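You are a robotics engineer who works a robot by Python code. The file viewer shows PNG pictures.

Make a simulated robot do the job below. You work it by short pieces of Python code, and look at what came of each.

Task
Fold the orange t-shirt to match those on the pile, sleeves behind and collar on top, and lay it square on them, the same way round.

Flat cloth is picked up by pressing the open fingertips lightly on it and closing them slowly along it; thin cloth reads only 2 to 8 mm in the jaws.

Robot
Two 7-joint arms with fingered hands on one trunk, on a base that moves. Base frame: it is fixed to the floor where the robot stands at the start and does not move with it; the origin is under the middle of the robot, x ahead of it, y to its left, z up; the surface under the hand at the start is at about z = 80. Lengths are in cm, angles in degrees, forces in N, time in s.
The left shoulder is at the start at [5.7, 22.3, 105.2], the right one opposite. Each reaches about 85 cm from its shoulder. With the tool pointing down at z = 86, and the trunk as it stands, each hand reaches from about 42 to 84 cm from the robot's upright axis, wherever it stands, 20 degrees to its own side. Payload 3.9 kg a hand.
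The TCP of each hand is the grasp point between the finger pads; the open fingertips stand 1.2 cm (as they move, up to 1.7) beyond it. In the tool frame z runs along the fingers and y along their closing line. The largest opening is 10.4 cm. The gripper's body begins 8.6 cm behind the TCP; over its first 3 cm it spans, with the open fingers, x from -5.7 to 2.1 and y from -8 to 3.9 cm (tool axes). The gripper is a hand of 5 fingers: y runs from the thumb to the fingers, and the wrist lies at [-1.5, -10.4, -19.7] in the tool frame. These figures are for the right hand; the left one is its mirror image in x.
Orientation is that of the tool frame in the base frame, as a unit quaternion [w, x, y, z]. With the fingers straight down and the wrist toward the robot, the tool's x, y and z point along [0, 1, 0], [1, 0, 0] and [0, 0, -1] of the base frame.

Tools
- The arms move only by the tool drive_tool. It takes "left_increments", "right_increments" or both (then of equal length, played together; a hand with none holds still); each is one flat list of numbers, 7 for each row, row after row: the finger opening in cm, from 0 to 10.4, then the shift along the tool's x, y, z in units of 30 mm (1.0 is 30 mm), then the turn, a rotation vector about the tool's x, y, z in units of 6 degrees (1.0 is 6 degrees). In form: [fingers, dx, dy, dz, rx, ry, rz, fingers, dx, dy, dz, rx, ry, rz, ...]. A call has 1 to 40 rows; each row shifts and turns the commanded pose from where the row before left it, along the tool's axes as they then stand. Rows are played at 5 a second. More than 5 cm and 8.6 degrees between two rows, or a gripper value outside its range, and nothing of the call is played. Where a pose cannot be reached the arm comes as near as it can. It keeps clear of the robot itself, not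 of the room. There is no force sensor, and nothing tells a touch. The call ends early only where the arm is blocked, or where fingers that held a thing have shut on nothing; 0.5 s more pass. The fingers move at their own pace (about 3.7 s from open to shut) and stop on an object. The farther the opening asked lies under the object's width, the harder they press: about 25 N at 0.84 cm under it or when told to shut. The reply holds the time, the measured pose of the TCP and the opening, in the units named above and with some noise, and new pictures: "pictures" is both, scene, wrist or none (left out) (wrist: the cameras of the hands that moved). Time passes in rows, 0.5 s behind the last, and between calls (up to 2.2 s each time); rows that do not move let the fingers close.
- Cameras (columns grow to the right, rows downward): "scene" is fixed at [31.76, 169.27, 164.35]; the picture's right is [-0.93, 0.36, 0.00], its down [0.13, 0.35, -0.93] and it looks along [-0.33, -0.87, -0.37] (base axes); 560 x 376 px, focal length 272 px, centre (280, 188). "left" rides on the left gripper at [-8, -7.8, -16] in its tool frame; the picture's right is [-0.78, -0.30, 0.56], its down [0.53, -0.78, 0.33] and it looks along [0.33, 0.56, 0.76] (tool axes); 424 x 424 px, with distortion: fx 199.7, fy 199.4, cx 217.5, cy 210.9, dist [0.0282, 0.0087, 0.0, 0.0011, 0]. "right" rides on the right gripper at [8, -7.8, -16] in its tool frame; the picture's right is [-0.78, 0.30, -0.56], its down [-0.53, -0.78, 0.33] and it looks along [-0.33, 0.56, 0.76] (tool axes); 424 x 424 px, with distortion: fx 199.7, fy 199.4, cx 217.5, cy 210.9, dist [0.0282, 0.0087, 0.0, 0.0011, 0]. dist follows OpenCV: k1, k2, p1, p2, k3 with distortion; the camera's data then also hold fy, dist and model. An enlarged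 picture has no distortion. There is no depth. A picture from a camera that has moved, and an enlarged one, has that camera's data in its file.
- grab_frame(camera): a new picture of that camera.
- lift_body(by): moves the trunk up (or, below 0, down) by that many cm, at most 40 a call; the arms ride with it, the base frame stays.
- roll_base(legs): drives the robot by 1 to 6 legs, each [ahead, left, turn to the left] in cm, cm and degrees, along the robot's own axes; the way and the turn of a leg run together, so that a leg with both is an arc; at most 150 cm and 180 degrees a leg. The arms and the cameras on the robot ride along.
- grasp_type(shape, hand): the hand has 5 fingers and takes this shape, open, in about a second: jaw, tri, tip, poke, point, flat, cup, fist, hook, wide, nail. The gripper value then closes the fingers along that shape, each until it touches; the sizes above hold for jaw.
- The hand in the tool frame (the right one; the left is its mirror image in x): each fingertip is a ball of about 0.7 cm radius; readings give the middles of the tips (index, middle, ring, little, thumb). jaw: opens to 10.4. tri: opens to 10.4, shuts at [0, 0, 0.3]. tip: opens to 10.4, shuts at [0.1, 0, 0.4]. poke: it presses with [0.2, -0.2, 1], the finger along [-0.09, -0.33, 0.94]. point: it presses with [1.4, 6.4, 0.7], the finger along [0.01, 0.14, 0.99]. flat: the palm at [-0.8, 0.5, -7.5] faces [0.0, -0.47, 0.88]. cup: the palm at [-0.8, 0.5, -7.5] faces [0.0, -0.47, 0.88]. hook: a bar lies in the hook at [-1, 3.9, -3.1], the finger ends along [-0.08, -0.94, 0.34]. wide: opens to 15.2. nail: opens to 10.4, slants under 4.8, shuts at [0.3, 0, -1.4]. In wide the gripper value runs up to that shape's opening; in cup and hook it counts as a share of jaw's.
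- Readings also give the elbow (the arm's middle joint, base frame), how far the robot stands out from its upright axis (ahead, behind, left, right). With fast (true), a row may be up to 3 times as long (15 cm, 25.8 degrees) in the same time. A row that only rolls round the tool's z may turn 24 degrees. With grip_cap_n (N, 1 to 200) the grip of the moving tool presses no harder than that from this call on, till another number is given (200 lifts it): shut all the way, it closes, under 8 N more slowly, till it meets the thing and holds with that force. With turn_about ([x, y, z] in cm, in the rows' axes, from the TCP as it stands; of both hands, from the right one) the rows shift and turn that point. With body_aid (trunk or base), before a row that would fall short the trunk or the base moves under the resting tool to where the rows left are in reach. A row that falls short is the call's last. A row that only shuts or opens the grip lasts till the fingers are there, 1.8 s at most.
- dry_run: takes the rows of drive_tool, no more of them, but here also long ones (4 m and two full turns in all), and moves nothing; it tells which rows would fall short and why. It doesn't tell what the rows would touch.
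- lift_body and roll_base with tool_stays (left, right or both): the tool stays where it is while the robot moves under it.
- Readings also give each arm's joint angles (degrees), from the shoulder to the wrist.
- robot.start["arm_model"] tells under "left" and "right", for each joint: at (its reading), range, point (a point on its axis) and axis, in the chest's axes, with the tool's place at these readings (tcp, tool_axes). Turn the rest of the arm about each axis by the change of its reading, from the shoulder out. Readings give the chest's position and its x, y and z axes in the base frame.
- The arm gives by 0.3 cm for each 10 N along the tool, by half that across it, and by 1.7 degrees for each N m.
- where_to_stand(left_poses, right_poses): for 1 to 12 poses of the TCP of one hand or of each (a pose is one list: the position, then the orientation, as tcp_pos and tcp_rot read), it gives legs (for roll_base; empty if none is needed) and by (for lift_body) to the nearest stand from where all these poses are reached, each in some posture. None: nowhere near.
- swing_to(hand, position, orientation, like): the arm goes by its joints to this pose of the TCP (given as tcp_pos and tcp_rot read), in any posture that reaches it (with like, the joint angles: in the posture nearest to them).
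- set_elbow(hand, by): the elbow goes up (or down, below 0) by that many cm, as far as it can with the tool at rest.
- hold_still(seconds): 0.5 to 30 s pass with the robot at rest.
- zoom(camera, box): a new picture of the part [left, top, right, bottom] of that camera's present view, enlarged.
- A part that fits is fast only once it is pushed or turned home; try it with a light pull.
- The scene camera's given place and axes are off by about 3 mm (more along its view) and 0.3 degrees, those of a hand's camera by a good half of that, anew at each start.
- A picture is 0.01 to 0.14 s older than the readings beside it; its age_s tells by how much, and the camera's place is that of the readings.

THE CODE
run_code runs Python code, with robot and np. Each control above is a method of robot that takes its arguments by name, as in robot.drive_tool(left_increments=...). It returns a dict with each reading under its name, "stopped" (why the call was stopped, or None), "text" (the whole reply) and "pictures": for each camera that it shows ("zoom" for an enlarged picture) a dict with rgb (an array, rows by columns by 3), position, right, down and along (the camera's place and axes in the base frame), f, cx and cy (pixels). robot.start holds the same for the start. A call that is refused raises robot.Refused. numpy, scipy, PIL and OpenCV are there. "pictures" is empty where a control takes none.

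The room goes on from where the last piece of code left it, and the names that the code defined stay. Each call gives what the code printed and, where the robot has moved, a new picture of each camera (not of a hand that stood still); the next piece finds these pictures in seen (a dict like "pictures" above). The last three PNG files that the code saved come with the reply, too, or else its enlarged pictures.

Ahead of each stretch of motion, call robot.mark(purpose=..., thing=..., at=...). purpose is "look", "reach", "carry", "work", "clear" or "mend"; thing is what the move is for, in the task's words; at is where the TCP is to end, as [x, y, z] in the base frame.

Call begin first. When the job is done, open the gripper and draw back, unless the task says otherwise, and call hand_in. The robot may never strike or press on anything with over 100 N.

Request:
begin()

```text
The code runs in /workdir/runs/start0.
time_s: 0.0
left_tcp_pos: [42.46, 22.78, 101.92]
left_tcp_rot: [0.0, 0.708, 0.706, 0.0]
left_opening: 10.36
left_shape: jaw
left_fingertips: [[-0.56, 5.8, 0.3], [1.11, 5.96, 0.4], [2.84, 5.99, 0.03], [4.34, 5.66, -1.97], [-0.02, -5.87, 0.17]]
left_joint angles: [88.2, 51.5, -37.3, 128.7, 73.7, -115.2, 60.0]
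left_elbow: [27.0, 47.2, 102.6]
right_tcp_pos: [45.49, -15.13, 102.29]
right_tcp_rot: [0.0, 0.707, 0.707, -0.001]
right_opening: 10.36
right_shape: jaw
right_fingertips: [[0.63, 5.78, 0.3], [-1.07, 5.88, 0.39], [-2.76, 5.92, -0.02], [-4.32, 5.77, -1.95], [0.03, -5.91, 0.17]]
right_joint angles: [98.7, 40.0, -52.8, 121.8, -109.8, 112.8, -111.6]
right_elbow: [31.9, -42.1, 106.0]
trunk travel left (down, up): [-17.6, 21.5]
robot x, y, heading: [-0.36, -0.24, 0.1]
stands out: [53.0, 42.0, 55.0, 50.0]
chest position: [1.97, 0.04, 105.79]
chest axes: [[0.986, -0.0001, -0.1667], [0.0, 1.0, -0.0004], [0.1667, 0.0004, 0.986]]
at 0 s; pictures: scene, right, left
```

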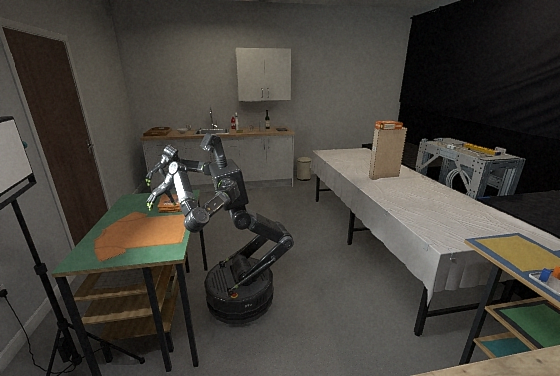

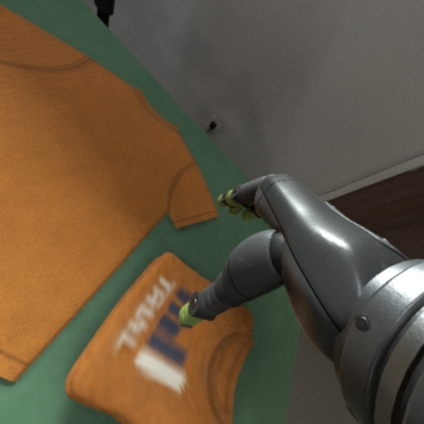

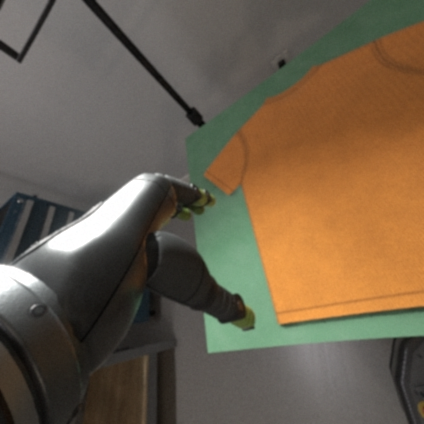

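```python
import numpy as np, cv2, json
from PIL import Image
print(robot.start.keys())
print(robot.start['arm_model'])
for k,v in robot.start['pictures'].items():
    print(k,{a:b for a,b in v.items() if a!='rgb'})
r=robot.zoom(camera='scene',box=[40,150,230,290])
print(r['text'])
print({a:b for a,b in r['pictures']['zoom'].items() if a!='rgb'}, r['pictures']['zoom']['rgb'].shape)
zs=r['pictures']['zoom']
```

```text
dict_keys(['stopped', 'text', 'time_s', 'left_tcp_pos', 'left_tcp_rot', 'left_opening', 'left_shape', 'left_fingertips', 'left_joint angles', 'left_elbow', 'right_tcp_pos', 'right_tcp_rot', 'right_opening', 'right_shape', 'right_fingertips', 'right_joint angles', 'right_elbow', 'trunk travel left (down, up)', 'robot x, y, heading', 'stands out', 'chest position', 'chest axes', 'pictures', 'arm_model'])
{'left': {'at': [88.23, 51.53, -37.31, 128.69, 73.68, -115.21, 59.99], 'range': [[-66.0, 170.0], [-23.0, 147.0], [-147.0, 147.0], [2.0, 144.0], [-164.0, 164.0], [-115.0, 115.0], [-172.0, 172.0]], 'point': [[3.81, 15.31, 0.05], [3.81, 22.27, 0.05], [9.92, 29.96, -0.13], [25.17, 47.16, 1.02], [26.76, 40.33, 7.98], [26.76, 24.21, 20.75], [30.76, 24.21, 16.97]], 'axis': [[0.0001, -1.0, -0.0004], [0.0292, -0.0004, 0.9996], [-0.6217, -0.783, 0.0179], [0.6048, -0.4945, -0.6243], [0.0002, 0.784, -0.6208], [-0.5944, -0.4991, -0.6305], [-0.7277, 0.0001, 0.6859]], 'slides': [False, False, False, False, False, False, False], 'tcp': [40.37, 22.71, 3.06], 'tool_axes': [[0.0009, 1.0, 0.0008], [0.9857, -0.001, 0.1684], [0.1684, 0.0007, -0.9857]]}, 'right': {'at': [98.71, 39.98, -52.85, 121.83, -109.83, 112.8, -111.6], 'range': [[-66.0, 170.0], [-23.0, 147.0], [-147.0, 147.0], [2.0, 144.0], [-164.0, 164.0], [-115.0, 115.0], [-172.0, 172.0]], 'point': [[3.81, -15.39, 0.03], [3.81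, -22.34, 0.03], [11.25, -28.66, 1.18], [29.45, -42.17, 5.22], [30.7, -34.32, 11.09], [29.72, -16.69, 21.62], [33.71, -16.69, 17.84]], 'axis': [[0.0001, -1.0, -0.0004], [0.1532, 0.0004, -0.9882], [0.7573, -0.6425, 0.1171], [-0.5055, -0.4631, 0.728], [-0.048, 0.8576, 0.5121], [-0.6389, 0.3677, -0.6757], [0.7264, -0.0008, -0.6873]], 'slides': [False, False, False, False, False, False, False], 'tcp': [43.3, -15.21, 3.91], 'tool_axes': [[0.0003, 1.0, -0.0009], [0.986, -0.0001, 0.1665], [0.1665, -0.0009, -0.986]]}}
scene {'position': array([ 31.76, 169.27, 164.35]), 'right': array([-0.9331,  0.3595,  0.    ]), 'down': array([ 0.1337,  0.3471, -0.9282]), 'along': array([-0.3337, -0.8662, -0.372 ]), 'f': 271.6, 'cx': 280.0, 'cy': 188.0, 'age_s': 0.082}
right {'position': array([ 37.61,  -7.17, 118.31]), 'right': array([ 0.2972, -0.775 ,  0.5577]), 'down': array([-0.7777, -0.5354, -0.3295]), 'along': array([ 0.5539, -0.3357, -0.7619]), 'f': 199.7, 'cx': 217.5, 'cy': 210.9, 'fy': 199.4, 'dist': array([0.0282, 0.0087, 0.    , 0.0011, 0.    ]), 'model': 'radial', 'age_s': 0.083}
left {'position': array([ 34.6 ,  14.73, 117.94]), 'right': array([-0.297 , -0.7762, -0.5562]), 'down': array([-0.7765,  0.5354, -0.3323]), 'along': array([ 0.5557,  0.3332, -0.7617]), 'f': 199.7, 'cx': 217.5, 'cy': 210.9, 'fy': 199.4, 'dist': array([0.0282, 0.0087, 0.    , 0.0011, 0.    ]), 'model': 'radial', 'age_s': 0.076}
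2.69 times; it has an f, cx and cy of its own
{'position': array([ 31.76, 169.27, 164.35]), 'right': array([-0.9331,  0.3595,  0.    ]), 'down': array([ 0.1337,  0.3471, -0.9282]), 'along': array([-0.3337, -0.8662, -0.372 ]), 'f': 729.5, 'cx': 669.4, 'cy': 102.1, 'age_s': 0.082} (376, 560, 3)
at 0 s; pictures: 002_zoom.png
```

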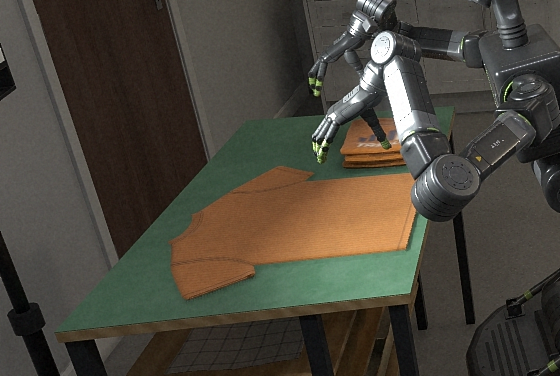

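```python
def proj(cam,P):
    P=np.asarray(P,float)
    d=P-np.array(cam['position'])
    x=d@np.array(cam['right']); y=d@np.array(cam['down']); z=d@np.array(cam['along'])
    zz=np.where(z>1e-3,z,np.nan)
    a=x/zz;b=y/zz
    if 'dist' in cam and cam['dist'] is not None:
        k1,k2,p1,p2,k3=cam['dist']; r2=a*a+b*b
        s=1+k1*r2+k2*r2**2+k3*r2**3
        a,b=a*s+2*p1*a*b+p2*(r2+2*a*a), b*s+p1*(r2+2*b*b)+2*p2*a*b
    return np.stack([cam['cx']+cam['f']*a, cam['cy']+cam.get('fy',cam['f'])*b],-1)
def ray(cam,u,v):
    a=(u-cam['cx'])/cam['f']; b=(v-cam['cy'])/cam.get('fy',cam['f'])
    if 'dist' in cam and cam['dist'] is not None:
        p=cv2.undistortPoints(np.array([[[a,b]]],float),np.eye(3),np.array(cam['dist'],float))[0,0]
        a,b=p
    d=a*np.array(cam['right'])+b*np.array(cam['down'])+np.array(cam['along'])
    return np.array(cam['position']),d/np.linalg.norm(d)
def onz(cam,u,v,z):
    o,d=ray(cam,u,v); return o+d*(z-o[2])/d[2]
def tri(*obs):
    A=np.zeros((3,3));b=np.zeros(3);R=[]
    for c,u,v in obs:
        o,d=ray(c,u,v);M=np.eye(3)-np.outer(d,d);A+=M;b+=M@o;R.append((o,M))
    p=np.linalg.solve(A,b)
    return p,[round(float(np.linalg.norm(M@(p-o))),2) for o,M in R]
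def ortho(cam,z,xr=(20,115),yr=(-65,70),s=7,grid=True):
    # picture up = +x, picture left = +y
    xs=xr[1]-(np.arange(int((xr[1]-xr[0])*s))+.5)/s
    ys=yr[1]-(np.arange(int((yr[1]-yr[0])*s))+.5)/s
    X,Y=np.meshgrid(xs,ys,indexing='ij')
    uv=proj(cam,np.stack([X,Y,np.full_like(X,z)],-1))
    uv=np.nan_to_num(uv,nan=-10).astype(np.float32)
    im=cv2.remap(np.ascontiguousarray(cam['rgb']),uv[...,0]-.5*0,uv[...,1]-.5*0,cv2.INTER_CUBIC)
    if grid:
        ov=im.copy()
        for x in range(int(np.ceil(xr[0]/10))*10,int(xr[1])+1,10):
            r=int((xr[1]-x)*s);cv2.line(ov,(0,r),(im.shape[1],r),(255,255,255),1)
        for y in range(int(np.ceil(yr[0]/10))*10,int(yr[1])+1,10):
            c=int((yr[1]-y)*s);cv2.line(ov,(c,0),(c,im.shape[0]),(255,255,255),1)
        im=cv2.addWeighted(ov,.3,im,.7,0)
        for x in range(int(np.ceil(xr[0]/10))*10,int(xr[1])+1,10):
            cv2.putText(im,str(x),(2,int((xr[1]-x)*s)-2),0,.45,(255,255,0),1)
        for y in range(int(np.ceil(yr[0]/10))*10,int(yr[1])+1,10):
            cv2.putText(im,str(y),(int((yr[1]-y)*s)+2,12),0,.45,(255,255,0),1)
    return im
def save(n,im): Image.fromarray(im).save(n)
S=robot.start['pictures']
save('o_s.png',ortho(zs,80)); save('o_r.png',ortho(S['right'],80)); save('o_l.png',ortho(S['left'],80))
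```

```text
at 0 s; pictures: o_s.png, o_r.png, o_l.png
```

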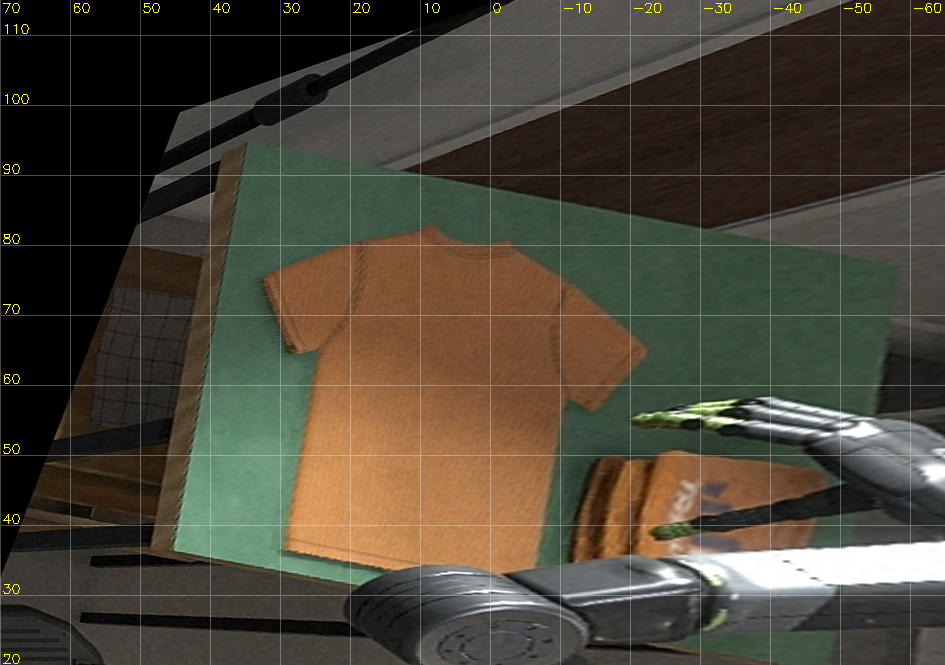

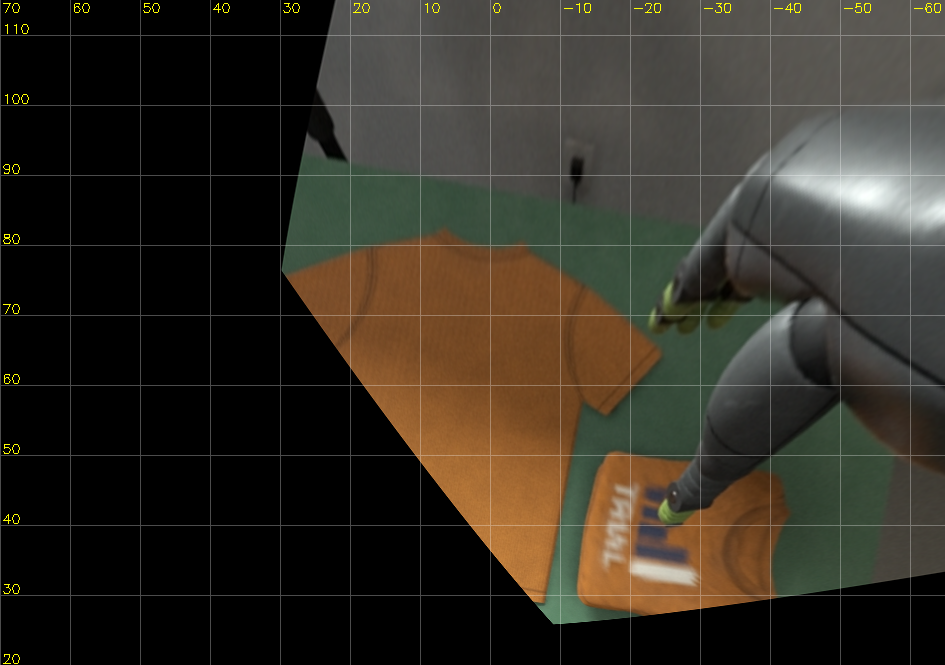

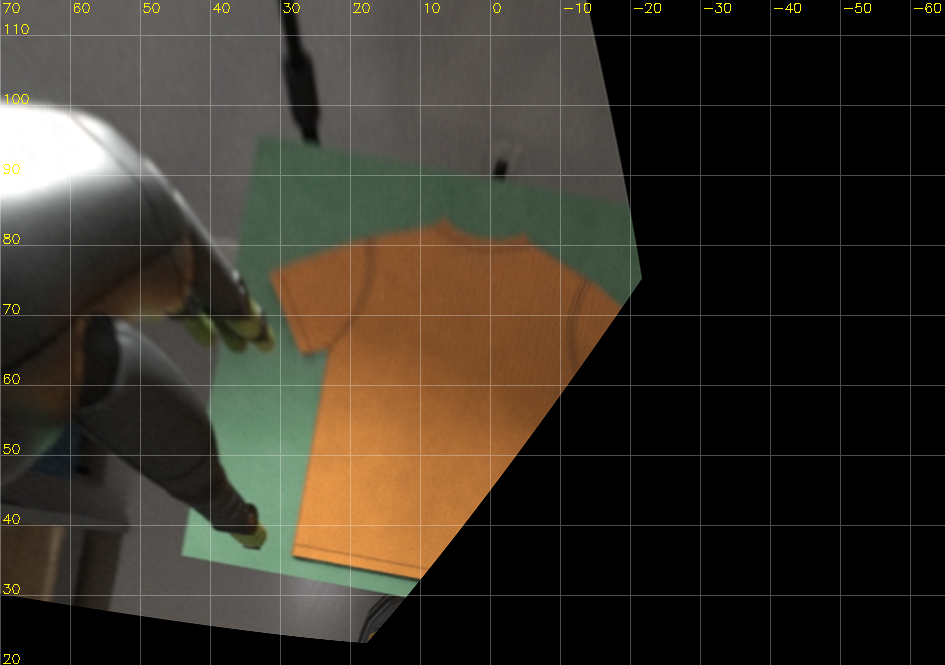

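```python
z1=robot.zoom(camera='scene',box=[145,185,200,222])['pictures']['zoom']
z2=robot.zoom(camera='right',box=[50,214,270,424])['pictures']['zoom']
z3=robot.zoom(camera='right',box=[0,0,240,240])['pictures']['zoom']
save('a.png',cv2.resize(z1['rgb'],None,fx=2,fy=2,interpolation=cv2.INTER_CUBIC))
save('b.png',cv2.resize(z2['rgb'],None,fx=2,fy=2,interpolation=cv2.INTER_CUBIC))
save('c.png',cv2.resize(z3['rgb'],None,fx=2,fy=2,interpolation=cv2.INTER_CUBIC))
```

```text
at 0 s; pictures: a.png, b.png, c.png
```

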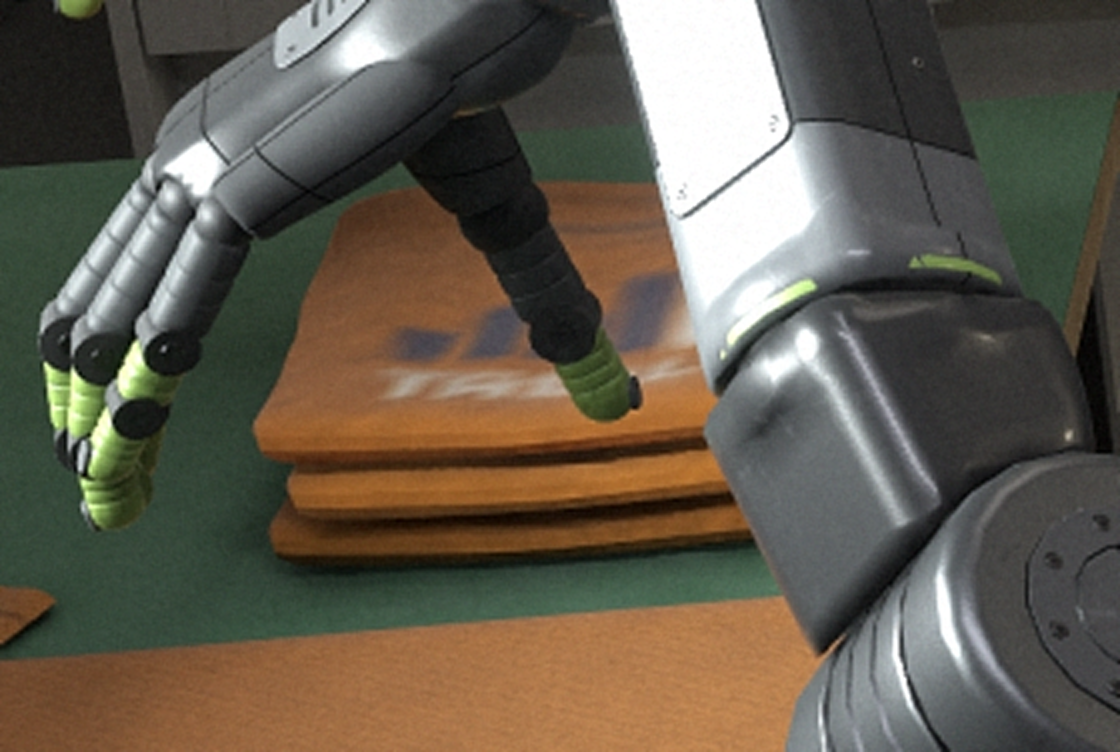

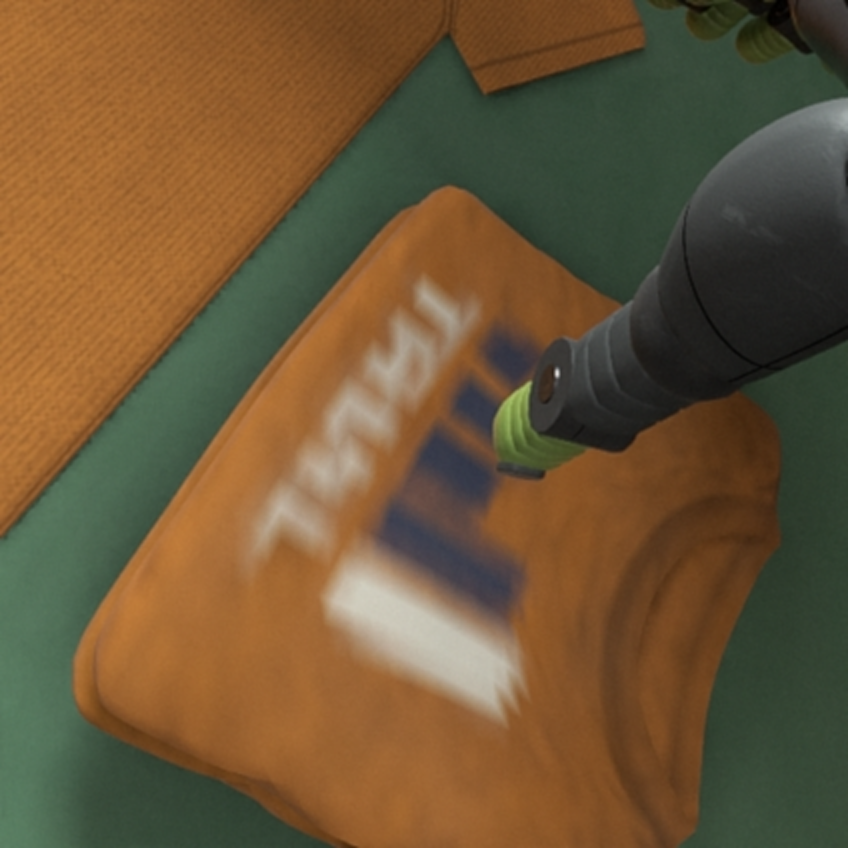

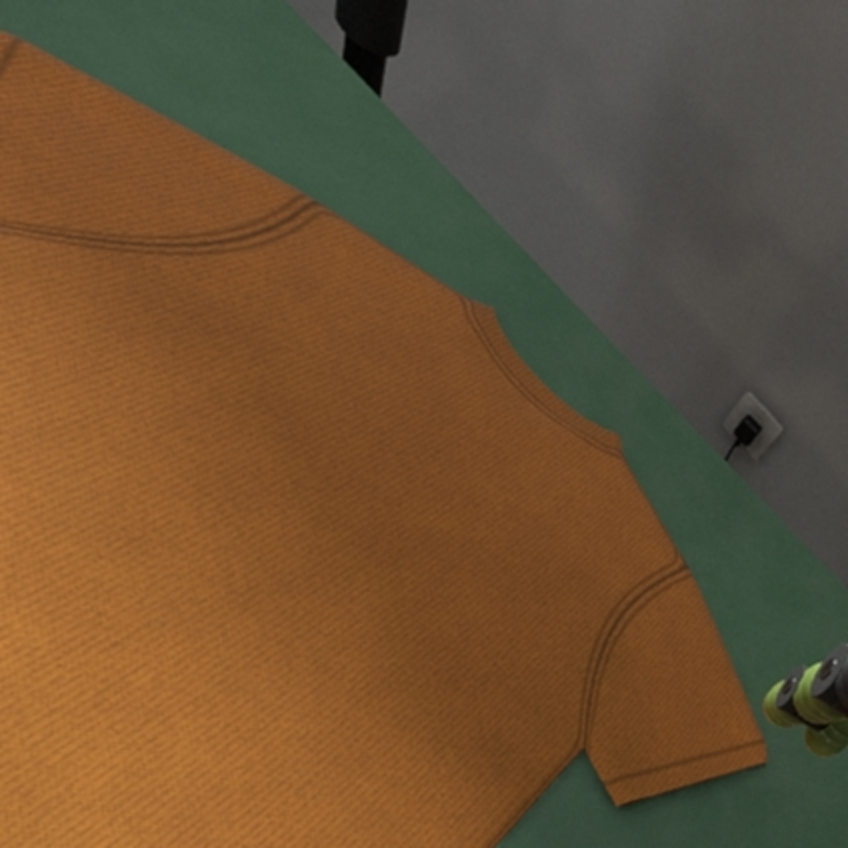

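```python
z4=robot.zoom(camera='left',box=[180,20,424,264])['pictures']['zoom']
z5=robot.zoom(camera='left',box=[190,190,424,424])['pictures']['zoom']
z6=robot.zoom(camera='scene',box=[85,195,205,275])['pictures']['zoom']
save('a.png',cv2.resize(z4['rgb'],None,fx=2,fy=2,interpolation=cv2.INTER_CUBIC))
save('b.png',cv2.resize(z5['rgb'],None,fx=2,fy=2,interpolation=cv2.INTER_CUBIC))
save('c.png',cv2.resize(z6['rgb'],None,fx=2,fy=2,interpolation=cv2.INTER_CUBIC))
for z in (z1,z2,z3,z4,z5,z6): print({a:b for a,b in z.items() if a!='rgb'})
```

```text
{'position': array([ 31.76, 169.27, 164.35]), 'right': array([-0.9331,  0.3595,  0.    ]), 'down': array([ 0.1337,  0.3471, -0.9282]), 'along': array([-0.3337, -0.8662, -0.372 ]), 'f': 2760.1, 'cx': 1372.4, 'cy': 30.5, 'age_s': 0.082}
{'position': array([ 37.61,  -7.17, 118.31]), 'right': array([ 0.2972, -0.775 ,  0.5577]), 'down': array([-0.7777, -0.5354, -0.3295]), 'along': array([ 0.5539, -0.3357, -0.7619]), 'f': 391.2, 'cx': 321.4, 'cy': 12.2, 'age_s': 0.083}
{'position': array([ 37.61,  -7.17, 118.31]), 'right': array([ 0.2972, -0.775 ,  0.5577]), 'down': array([-0.7777, -0.5354, -0.3295]), 'along': array([ 0.5539, -0.3357, -0.7619]), 'f': 364.5, 'cx': 382.4, 'cy': 370.7, 'age_s': 0.083}
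{'position': array([ 34.6 ,  14.73, 117.94]), 'right': array([-0.297 , -0.7762, -0.5562]), 'down': array([-0.7765,  0.5354, -0.3323]), 'along': array([ 0.5557,  0.3332, -0.7617]), 'f': 355.3, 'cx': 69.0, 'cy': 329.5, 'age_s': 0.076}
{'position': array([ 34.6 ,  14.73, 117.94]), 'right': array([-0.297 , -0.7762, -0.5562]), 'down': array([-0.7765,  0.5354, -0.3323]), 'along': array([ 0.5557,  0.3332, -0.7617]), 'f': 374.5, 'cx': 51.5, 'cy': 39.2, 'age_s': 0.076}
{'position': array([ 31.76, 169.27, 164.35]), 'right': array([-0.9331,  0.3595,  0.    ]), 'down': array([ 0.1337,  0.3471, -0.9282]), 'along': array([-0.3337, -0.8662, -0.372 ]), 'f': 1267.5, 'cx': 910.0, 'cy': -31.3, 'age_s': 0.082}
at 0 s; pictures: a.png, b.png, c.png
```

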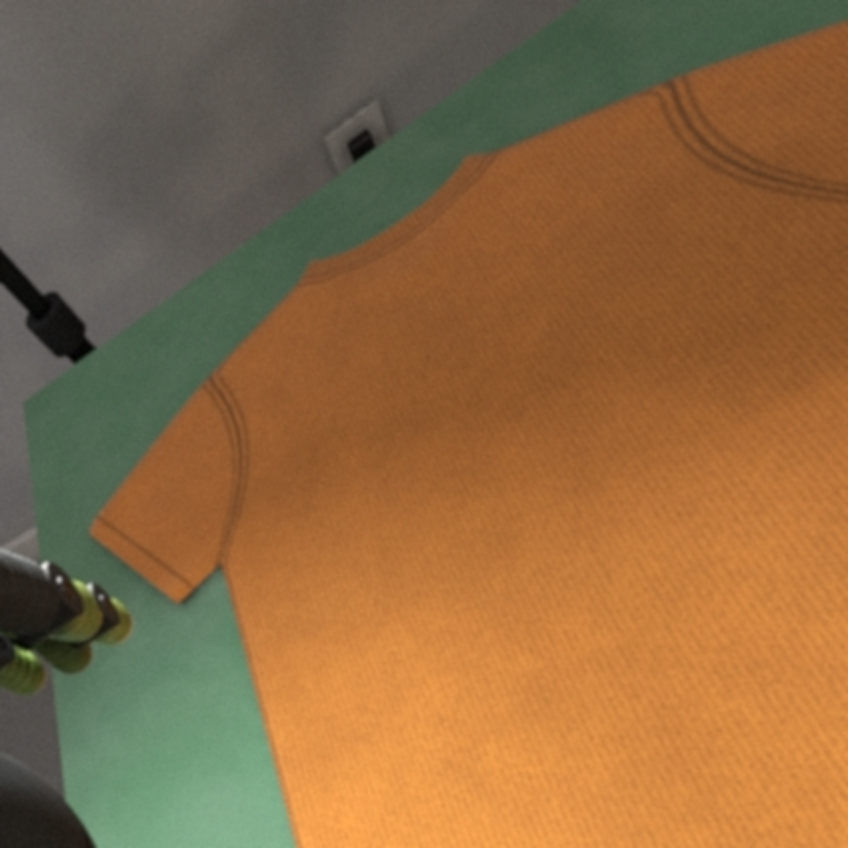

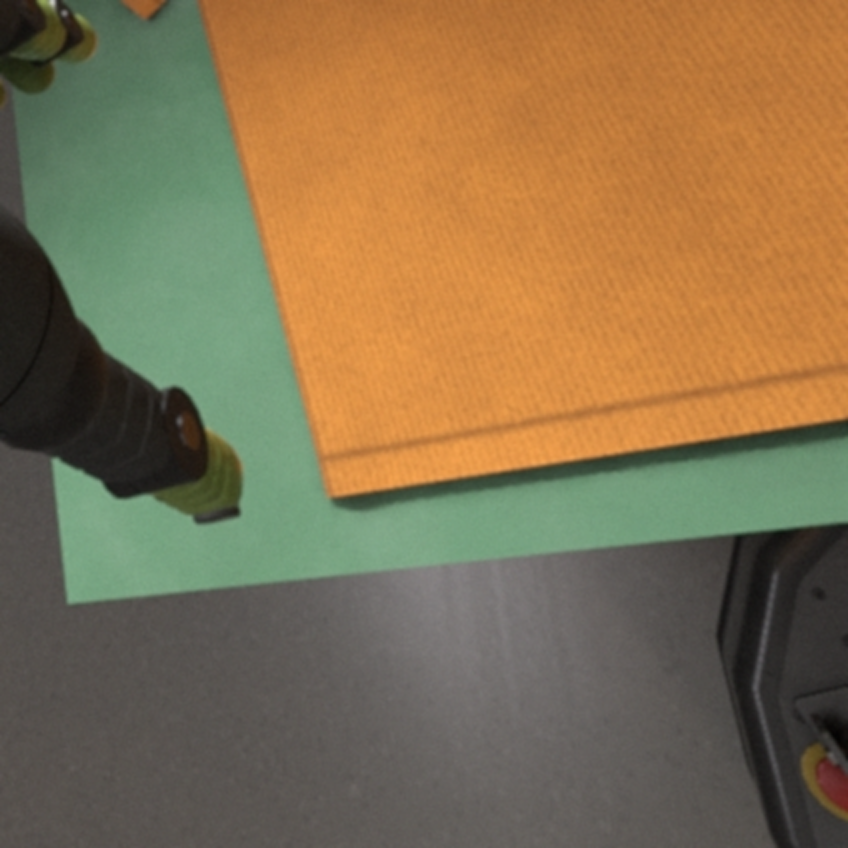

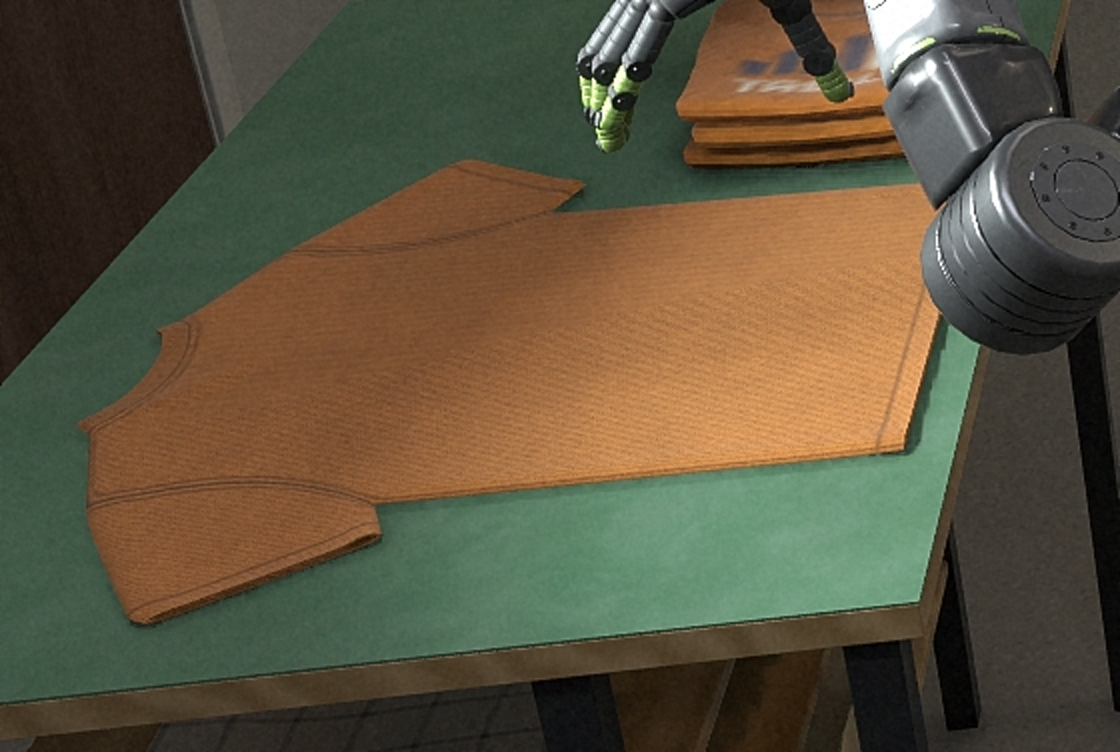

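```python
h=lambda c,u,v:(c,u/2,v/2)
np.set_printoptions(precision=2,suppress=True)
print('table corner near-left',tri(h(z5,68,603),h(z6,920,601)))
print('table corner far-left',tri(h(z4,24,404),(zs,56,332)))
print('hem left',tri(h(z5,331,497),h(z6,904,446)))
print('collar L',tri(h(z4,309,262),h(z3,494,307),h(z6,79,425)))
print('collar R',tri(h(z4,466,156),h(z3,621,436),h(z6,158,329)))
print('cuff L top',tri(h(z4,90,530),h(z6,135,620)))
print('cuff L bot',tri(h(z4,180,602),h(z6,380,535)))
print('armpit L',tri(h(z4,223,565),h(z6,376,503)))
print('cuff R top',tri(h(z3,767,762),h(z6,468,159)))
print('cuff R bot',tri(h(z3,618,806),h(z6,585,184)))
print('armpit R',tri(h(z3,585,748),h(z6,553,211)))
print('seam R',tri(h(z3,686,567),h(z4,670,82),h(z6,292,251)))
print('seam L',tri(h(z3,318,203),h(z4,211,376),h(z6,88,502)))
print('pile corner',tri(h(z2,452,187),h(z1,255,430)))
print('T',tri(h(z2,424,279),h(z1,380,397)))
for z in (80,80.5,81): print('hem R',onz(S['right'],14,381,z))
```

```text
table corner near-left (array([35.94, 44.43, 79.32]), [0.32, 0.32])
table corner far-left (array([95.31, 33.18, 79.37]), [0.43, 0.43])
hem left (array([36.02, 28.39, 79.46]), [0.34, 0.34])
collar L (array([83.73,  6.6 , 79.19]), [0.6, 0.14, 0.47])
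collar R (array([81.63, -4.94, 79.14]), [0.6, 0.13, 0.48])
cuff L top (array([75.79, 31.36, 79.65]), [0.1, 0.1])
cuff L bot (array([64.63, 27.  , 79.39]), [0.1, 0.1])
armpit L (array([65.3 , 23.11, 79.2 ]), [0.06, 0.06])
cuff R top (array([ 65.08, -25.4 ,  78.54]), [0.06, 0.06])
cuff R bot (array([ 56.4 , -17.14,  78.75]), [0.15, 0.15])
armpit R (array([ 58.44, -13.74,  78.65]), [0.02, 0.02])
seam R (array([ 75.1 , -13.86,  79.07]), [0.17, 0.59, 0.45])
seam L (array([80.86, 17.09, 79.36]), [0.29, 0.42, 0.13])
pile corner (array([ 49.23, -16.34,  84.1 ]), [0.29, 0.29])
T (array([ 45.2 , -16.89,  84.42]), [0.39, 0.39])
hem R [28.89 -7.69 80.  ]
hem R [29.01 -7.68 80.5 ]
hem R [29.12 -7.68 81.  ]
at 0 s; pictures: none, as the robot has not moved
```

```python
z7=robot.zoom(camera='right',box=[150,270,304,424])['pictures']['zoom']
save('a.png',ortho(S['right'],84.3,xr=(20,60),yr=(-50,-5),s=20))
save('b.png',ortho(z1,84.3,xr=(20,60),yr=(-50,-5),s=20))
save('c.png',cv2.resize(z7['rgb'],None,fx=2,fy=2,interpolation=cv2.INTER_CUBIC))
```

```text
at 0 s; pictures: a.png, b.png, c.png
```

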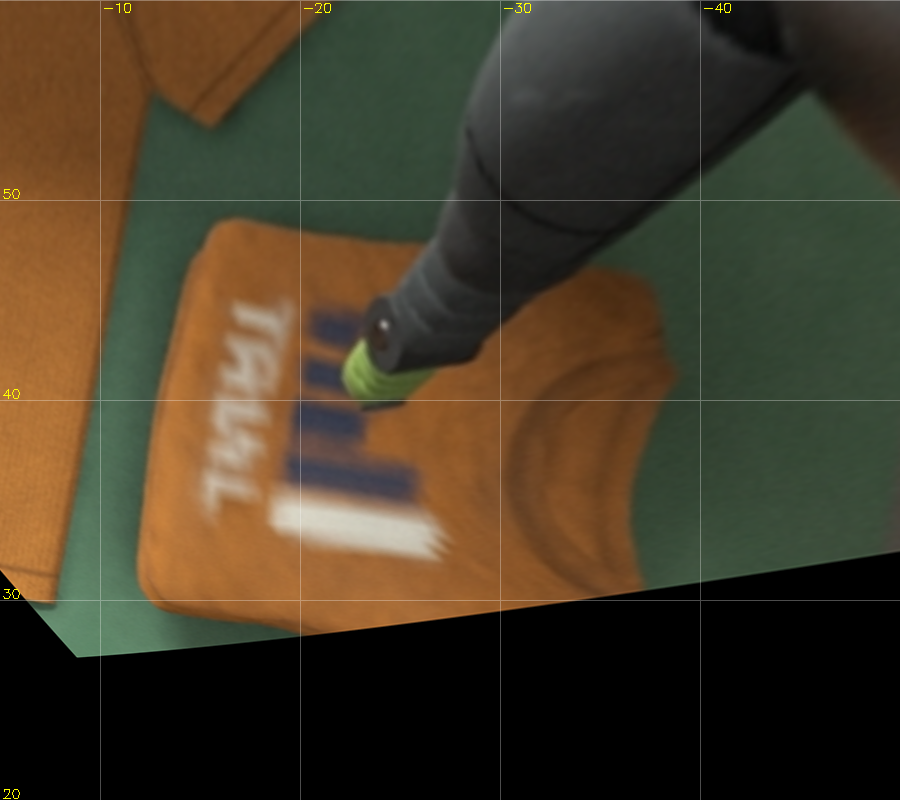

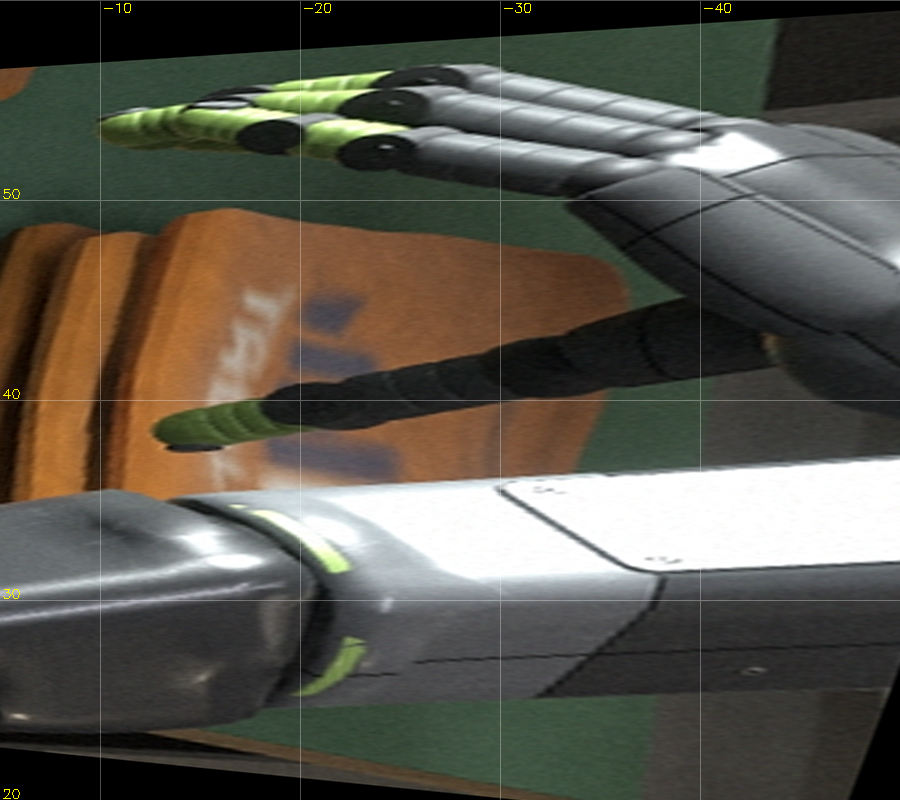

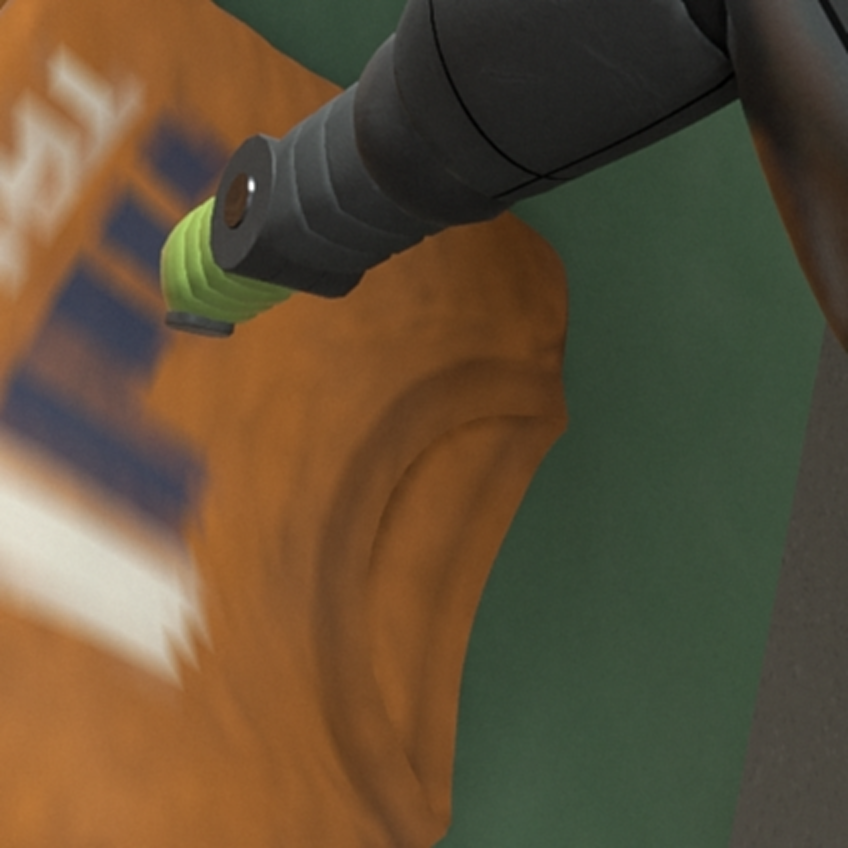

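```python
from scipy.spatial.transform import Rotation as Rot
from scipy.spatial.transform import Slerp
R0=np.array([[0,1,0],[1,0,0],[0,0,-1.]]).T
def q2R(q): return Rot.from_quat([q[1],q[2],q[3],q[0]]).as_matrix()
def R2q(R):
    q=Rot.from_matrix(R).as_quat(); return [float(q[3]),float(q[0]),float(q[1]),float(q[2])]
def ori(yaw,rx=0,ry=0):
    return Rot.from_euler('z',yaw,degrees=True).as_matrix()@R0@Rot.from_euler('x',rx,degrees=True).as_matrix()@Rot.from_euler('y',ry,degrees=True).as_matrix()
H0=np.array([32.35,10.35]); TH=-11.0
U=np.array([np.cos(np.radians(TH)),np.sin(np.radians(TH))]); V=np.array([-U[1],U[0]])
def W(u,v,z): p=H0+u*U+v*V; return np.array([p[0],p[1],z])
def UV(p): d=np.asarray(p)[:2]-H0; return np.array([d@U,d@V])
def pose(p,R): return [float(a) for a in p]+R2q(R)
tests={
 'Lfold':([pose(W(37,26,80.5),ori(-60)),pose(W(37,-6,83),ori(-80))],[pose(W(3,16.5,80.5),ori(79)),pose(W(3,3,83),ori(79))]),
 'Lfold90':([pose(W(37,26,80.5),ori(-101)),pose(W(37,-6,83),ori(-101))],[pose(W(3,16.5,80.5),ori(79)),pose(W(3,3,83),ori(79))]),
 'Rfold':([pose(W(3,-16.5,80.5),ori(-101)),pose(W(3,-3,83),ori(-101))],[pose(W(37,-26,80.5),ori(60)),pose(W(37,6,83),ori(60))]),
 'hem':([pose(W(2,8,80.5),ori(-45)),pose(W(48,8,81),ori(-45))],[pose(W(2,-8,80.5),ori(23)),pose(W(48,-8,81),ori(23))]),
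 'far':([pose(W(48,8,81),ori(-45))],[pose(W(48,-8,81),ori(23))]),
 'near':([pose(W(2,8,81),ori(-45))],[pose(W(2,-8,81),ori(23))]),
}
for k,(l,r_) in tests.items():
    try:
        o=robot.where_to_stand(left_poses=l,right_poses=r_); print(k,o['text'])
    except Exception as e: print(k,e)
```

```text
Lfold legs: [[15.0, 0.0, 0.0]]
by: 0.0
Lfold90 legs: [[15.0, 7.5, 0.0], [0.0, 0.0, -15.0]]
by: 0.0
Rfold legs: [[7.5, 7.5, 0.0]]
by: -10.0
hem legs: None
by: None
far legs: [[15.0, 0.0, 0.0]]
by: 0.0
near legs: []
by: 0.0
at 0 s; pictures: scene
```

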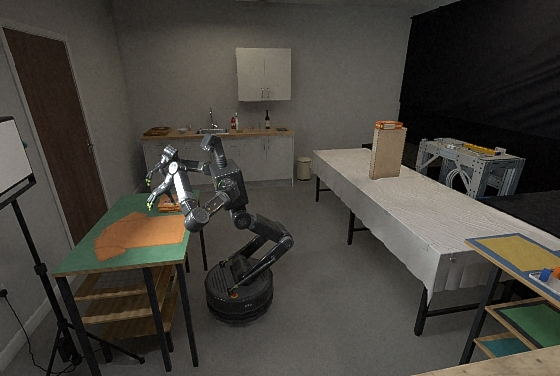

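```python
za=robot.zoom(camera='scene',box=[40,220,290,376])['pictures']['zoom']
zb=robot.zoom(camera='scene',box=[130,125,310,245])['pictures']['zoom']
save('a.png',cv2.resize(za['rgb'],None,fx=2,fy=2,interpolation=cv2.INTER_CUBIC))
save('b.png',cv2.resize(zb['rgb'],None,fx=2,fy=2,interpolation=cv2.INTER_CUBIC))
save('c.png',ortho(S['scene'],0,xr=(-60,120),yr=(-80,90),s=5))
```

```text
at 0 s; pictures: a.png, b.png, c.png
```

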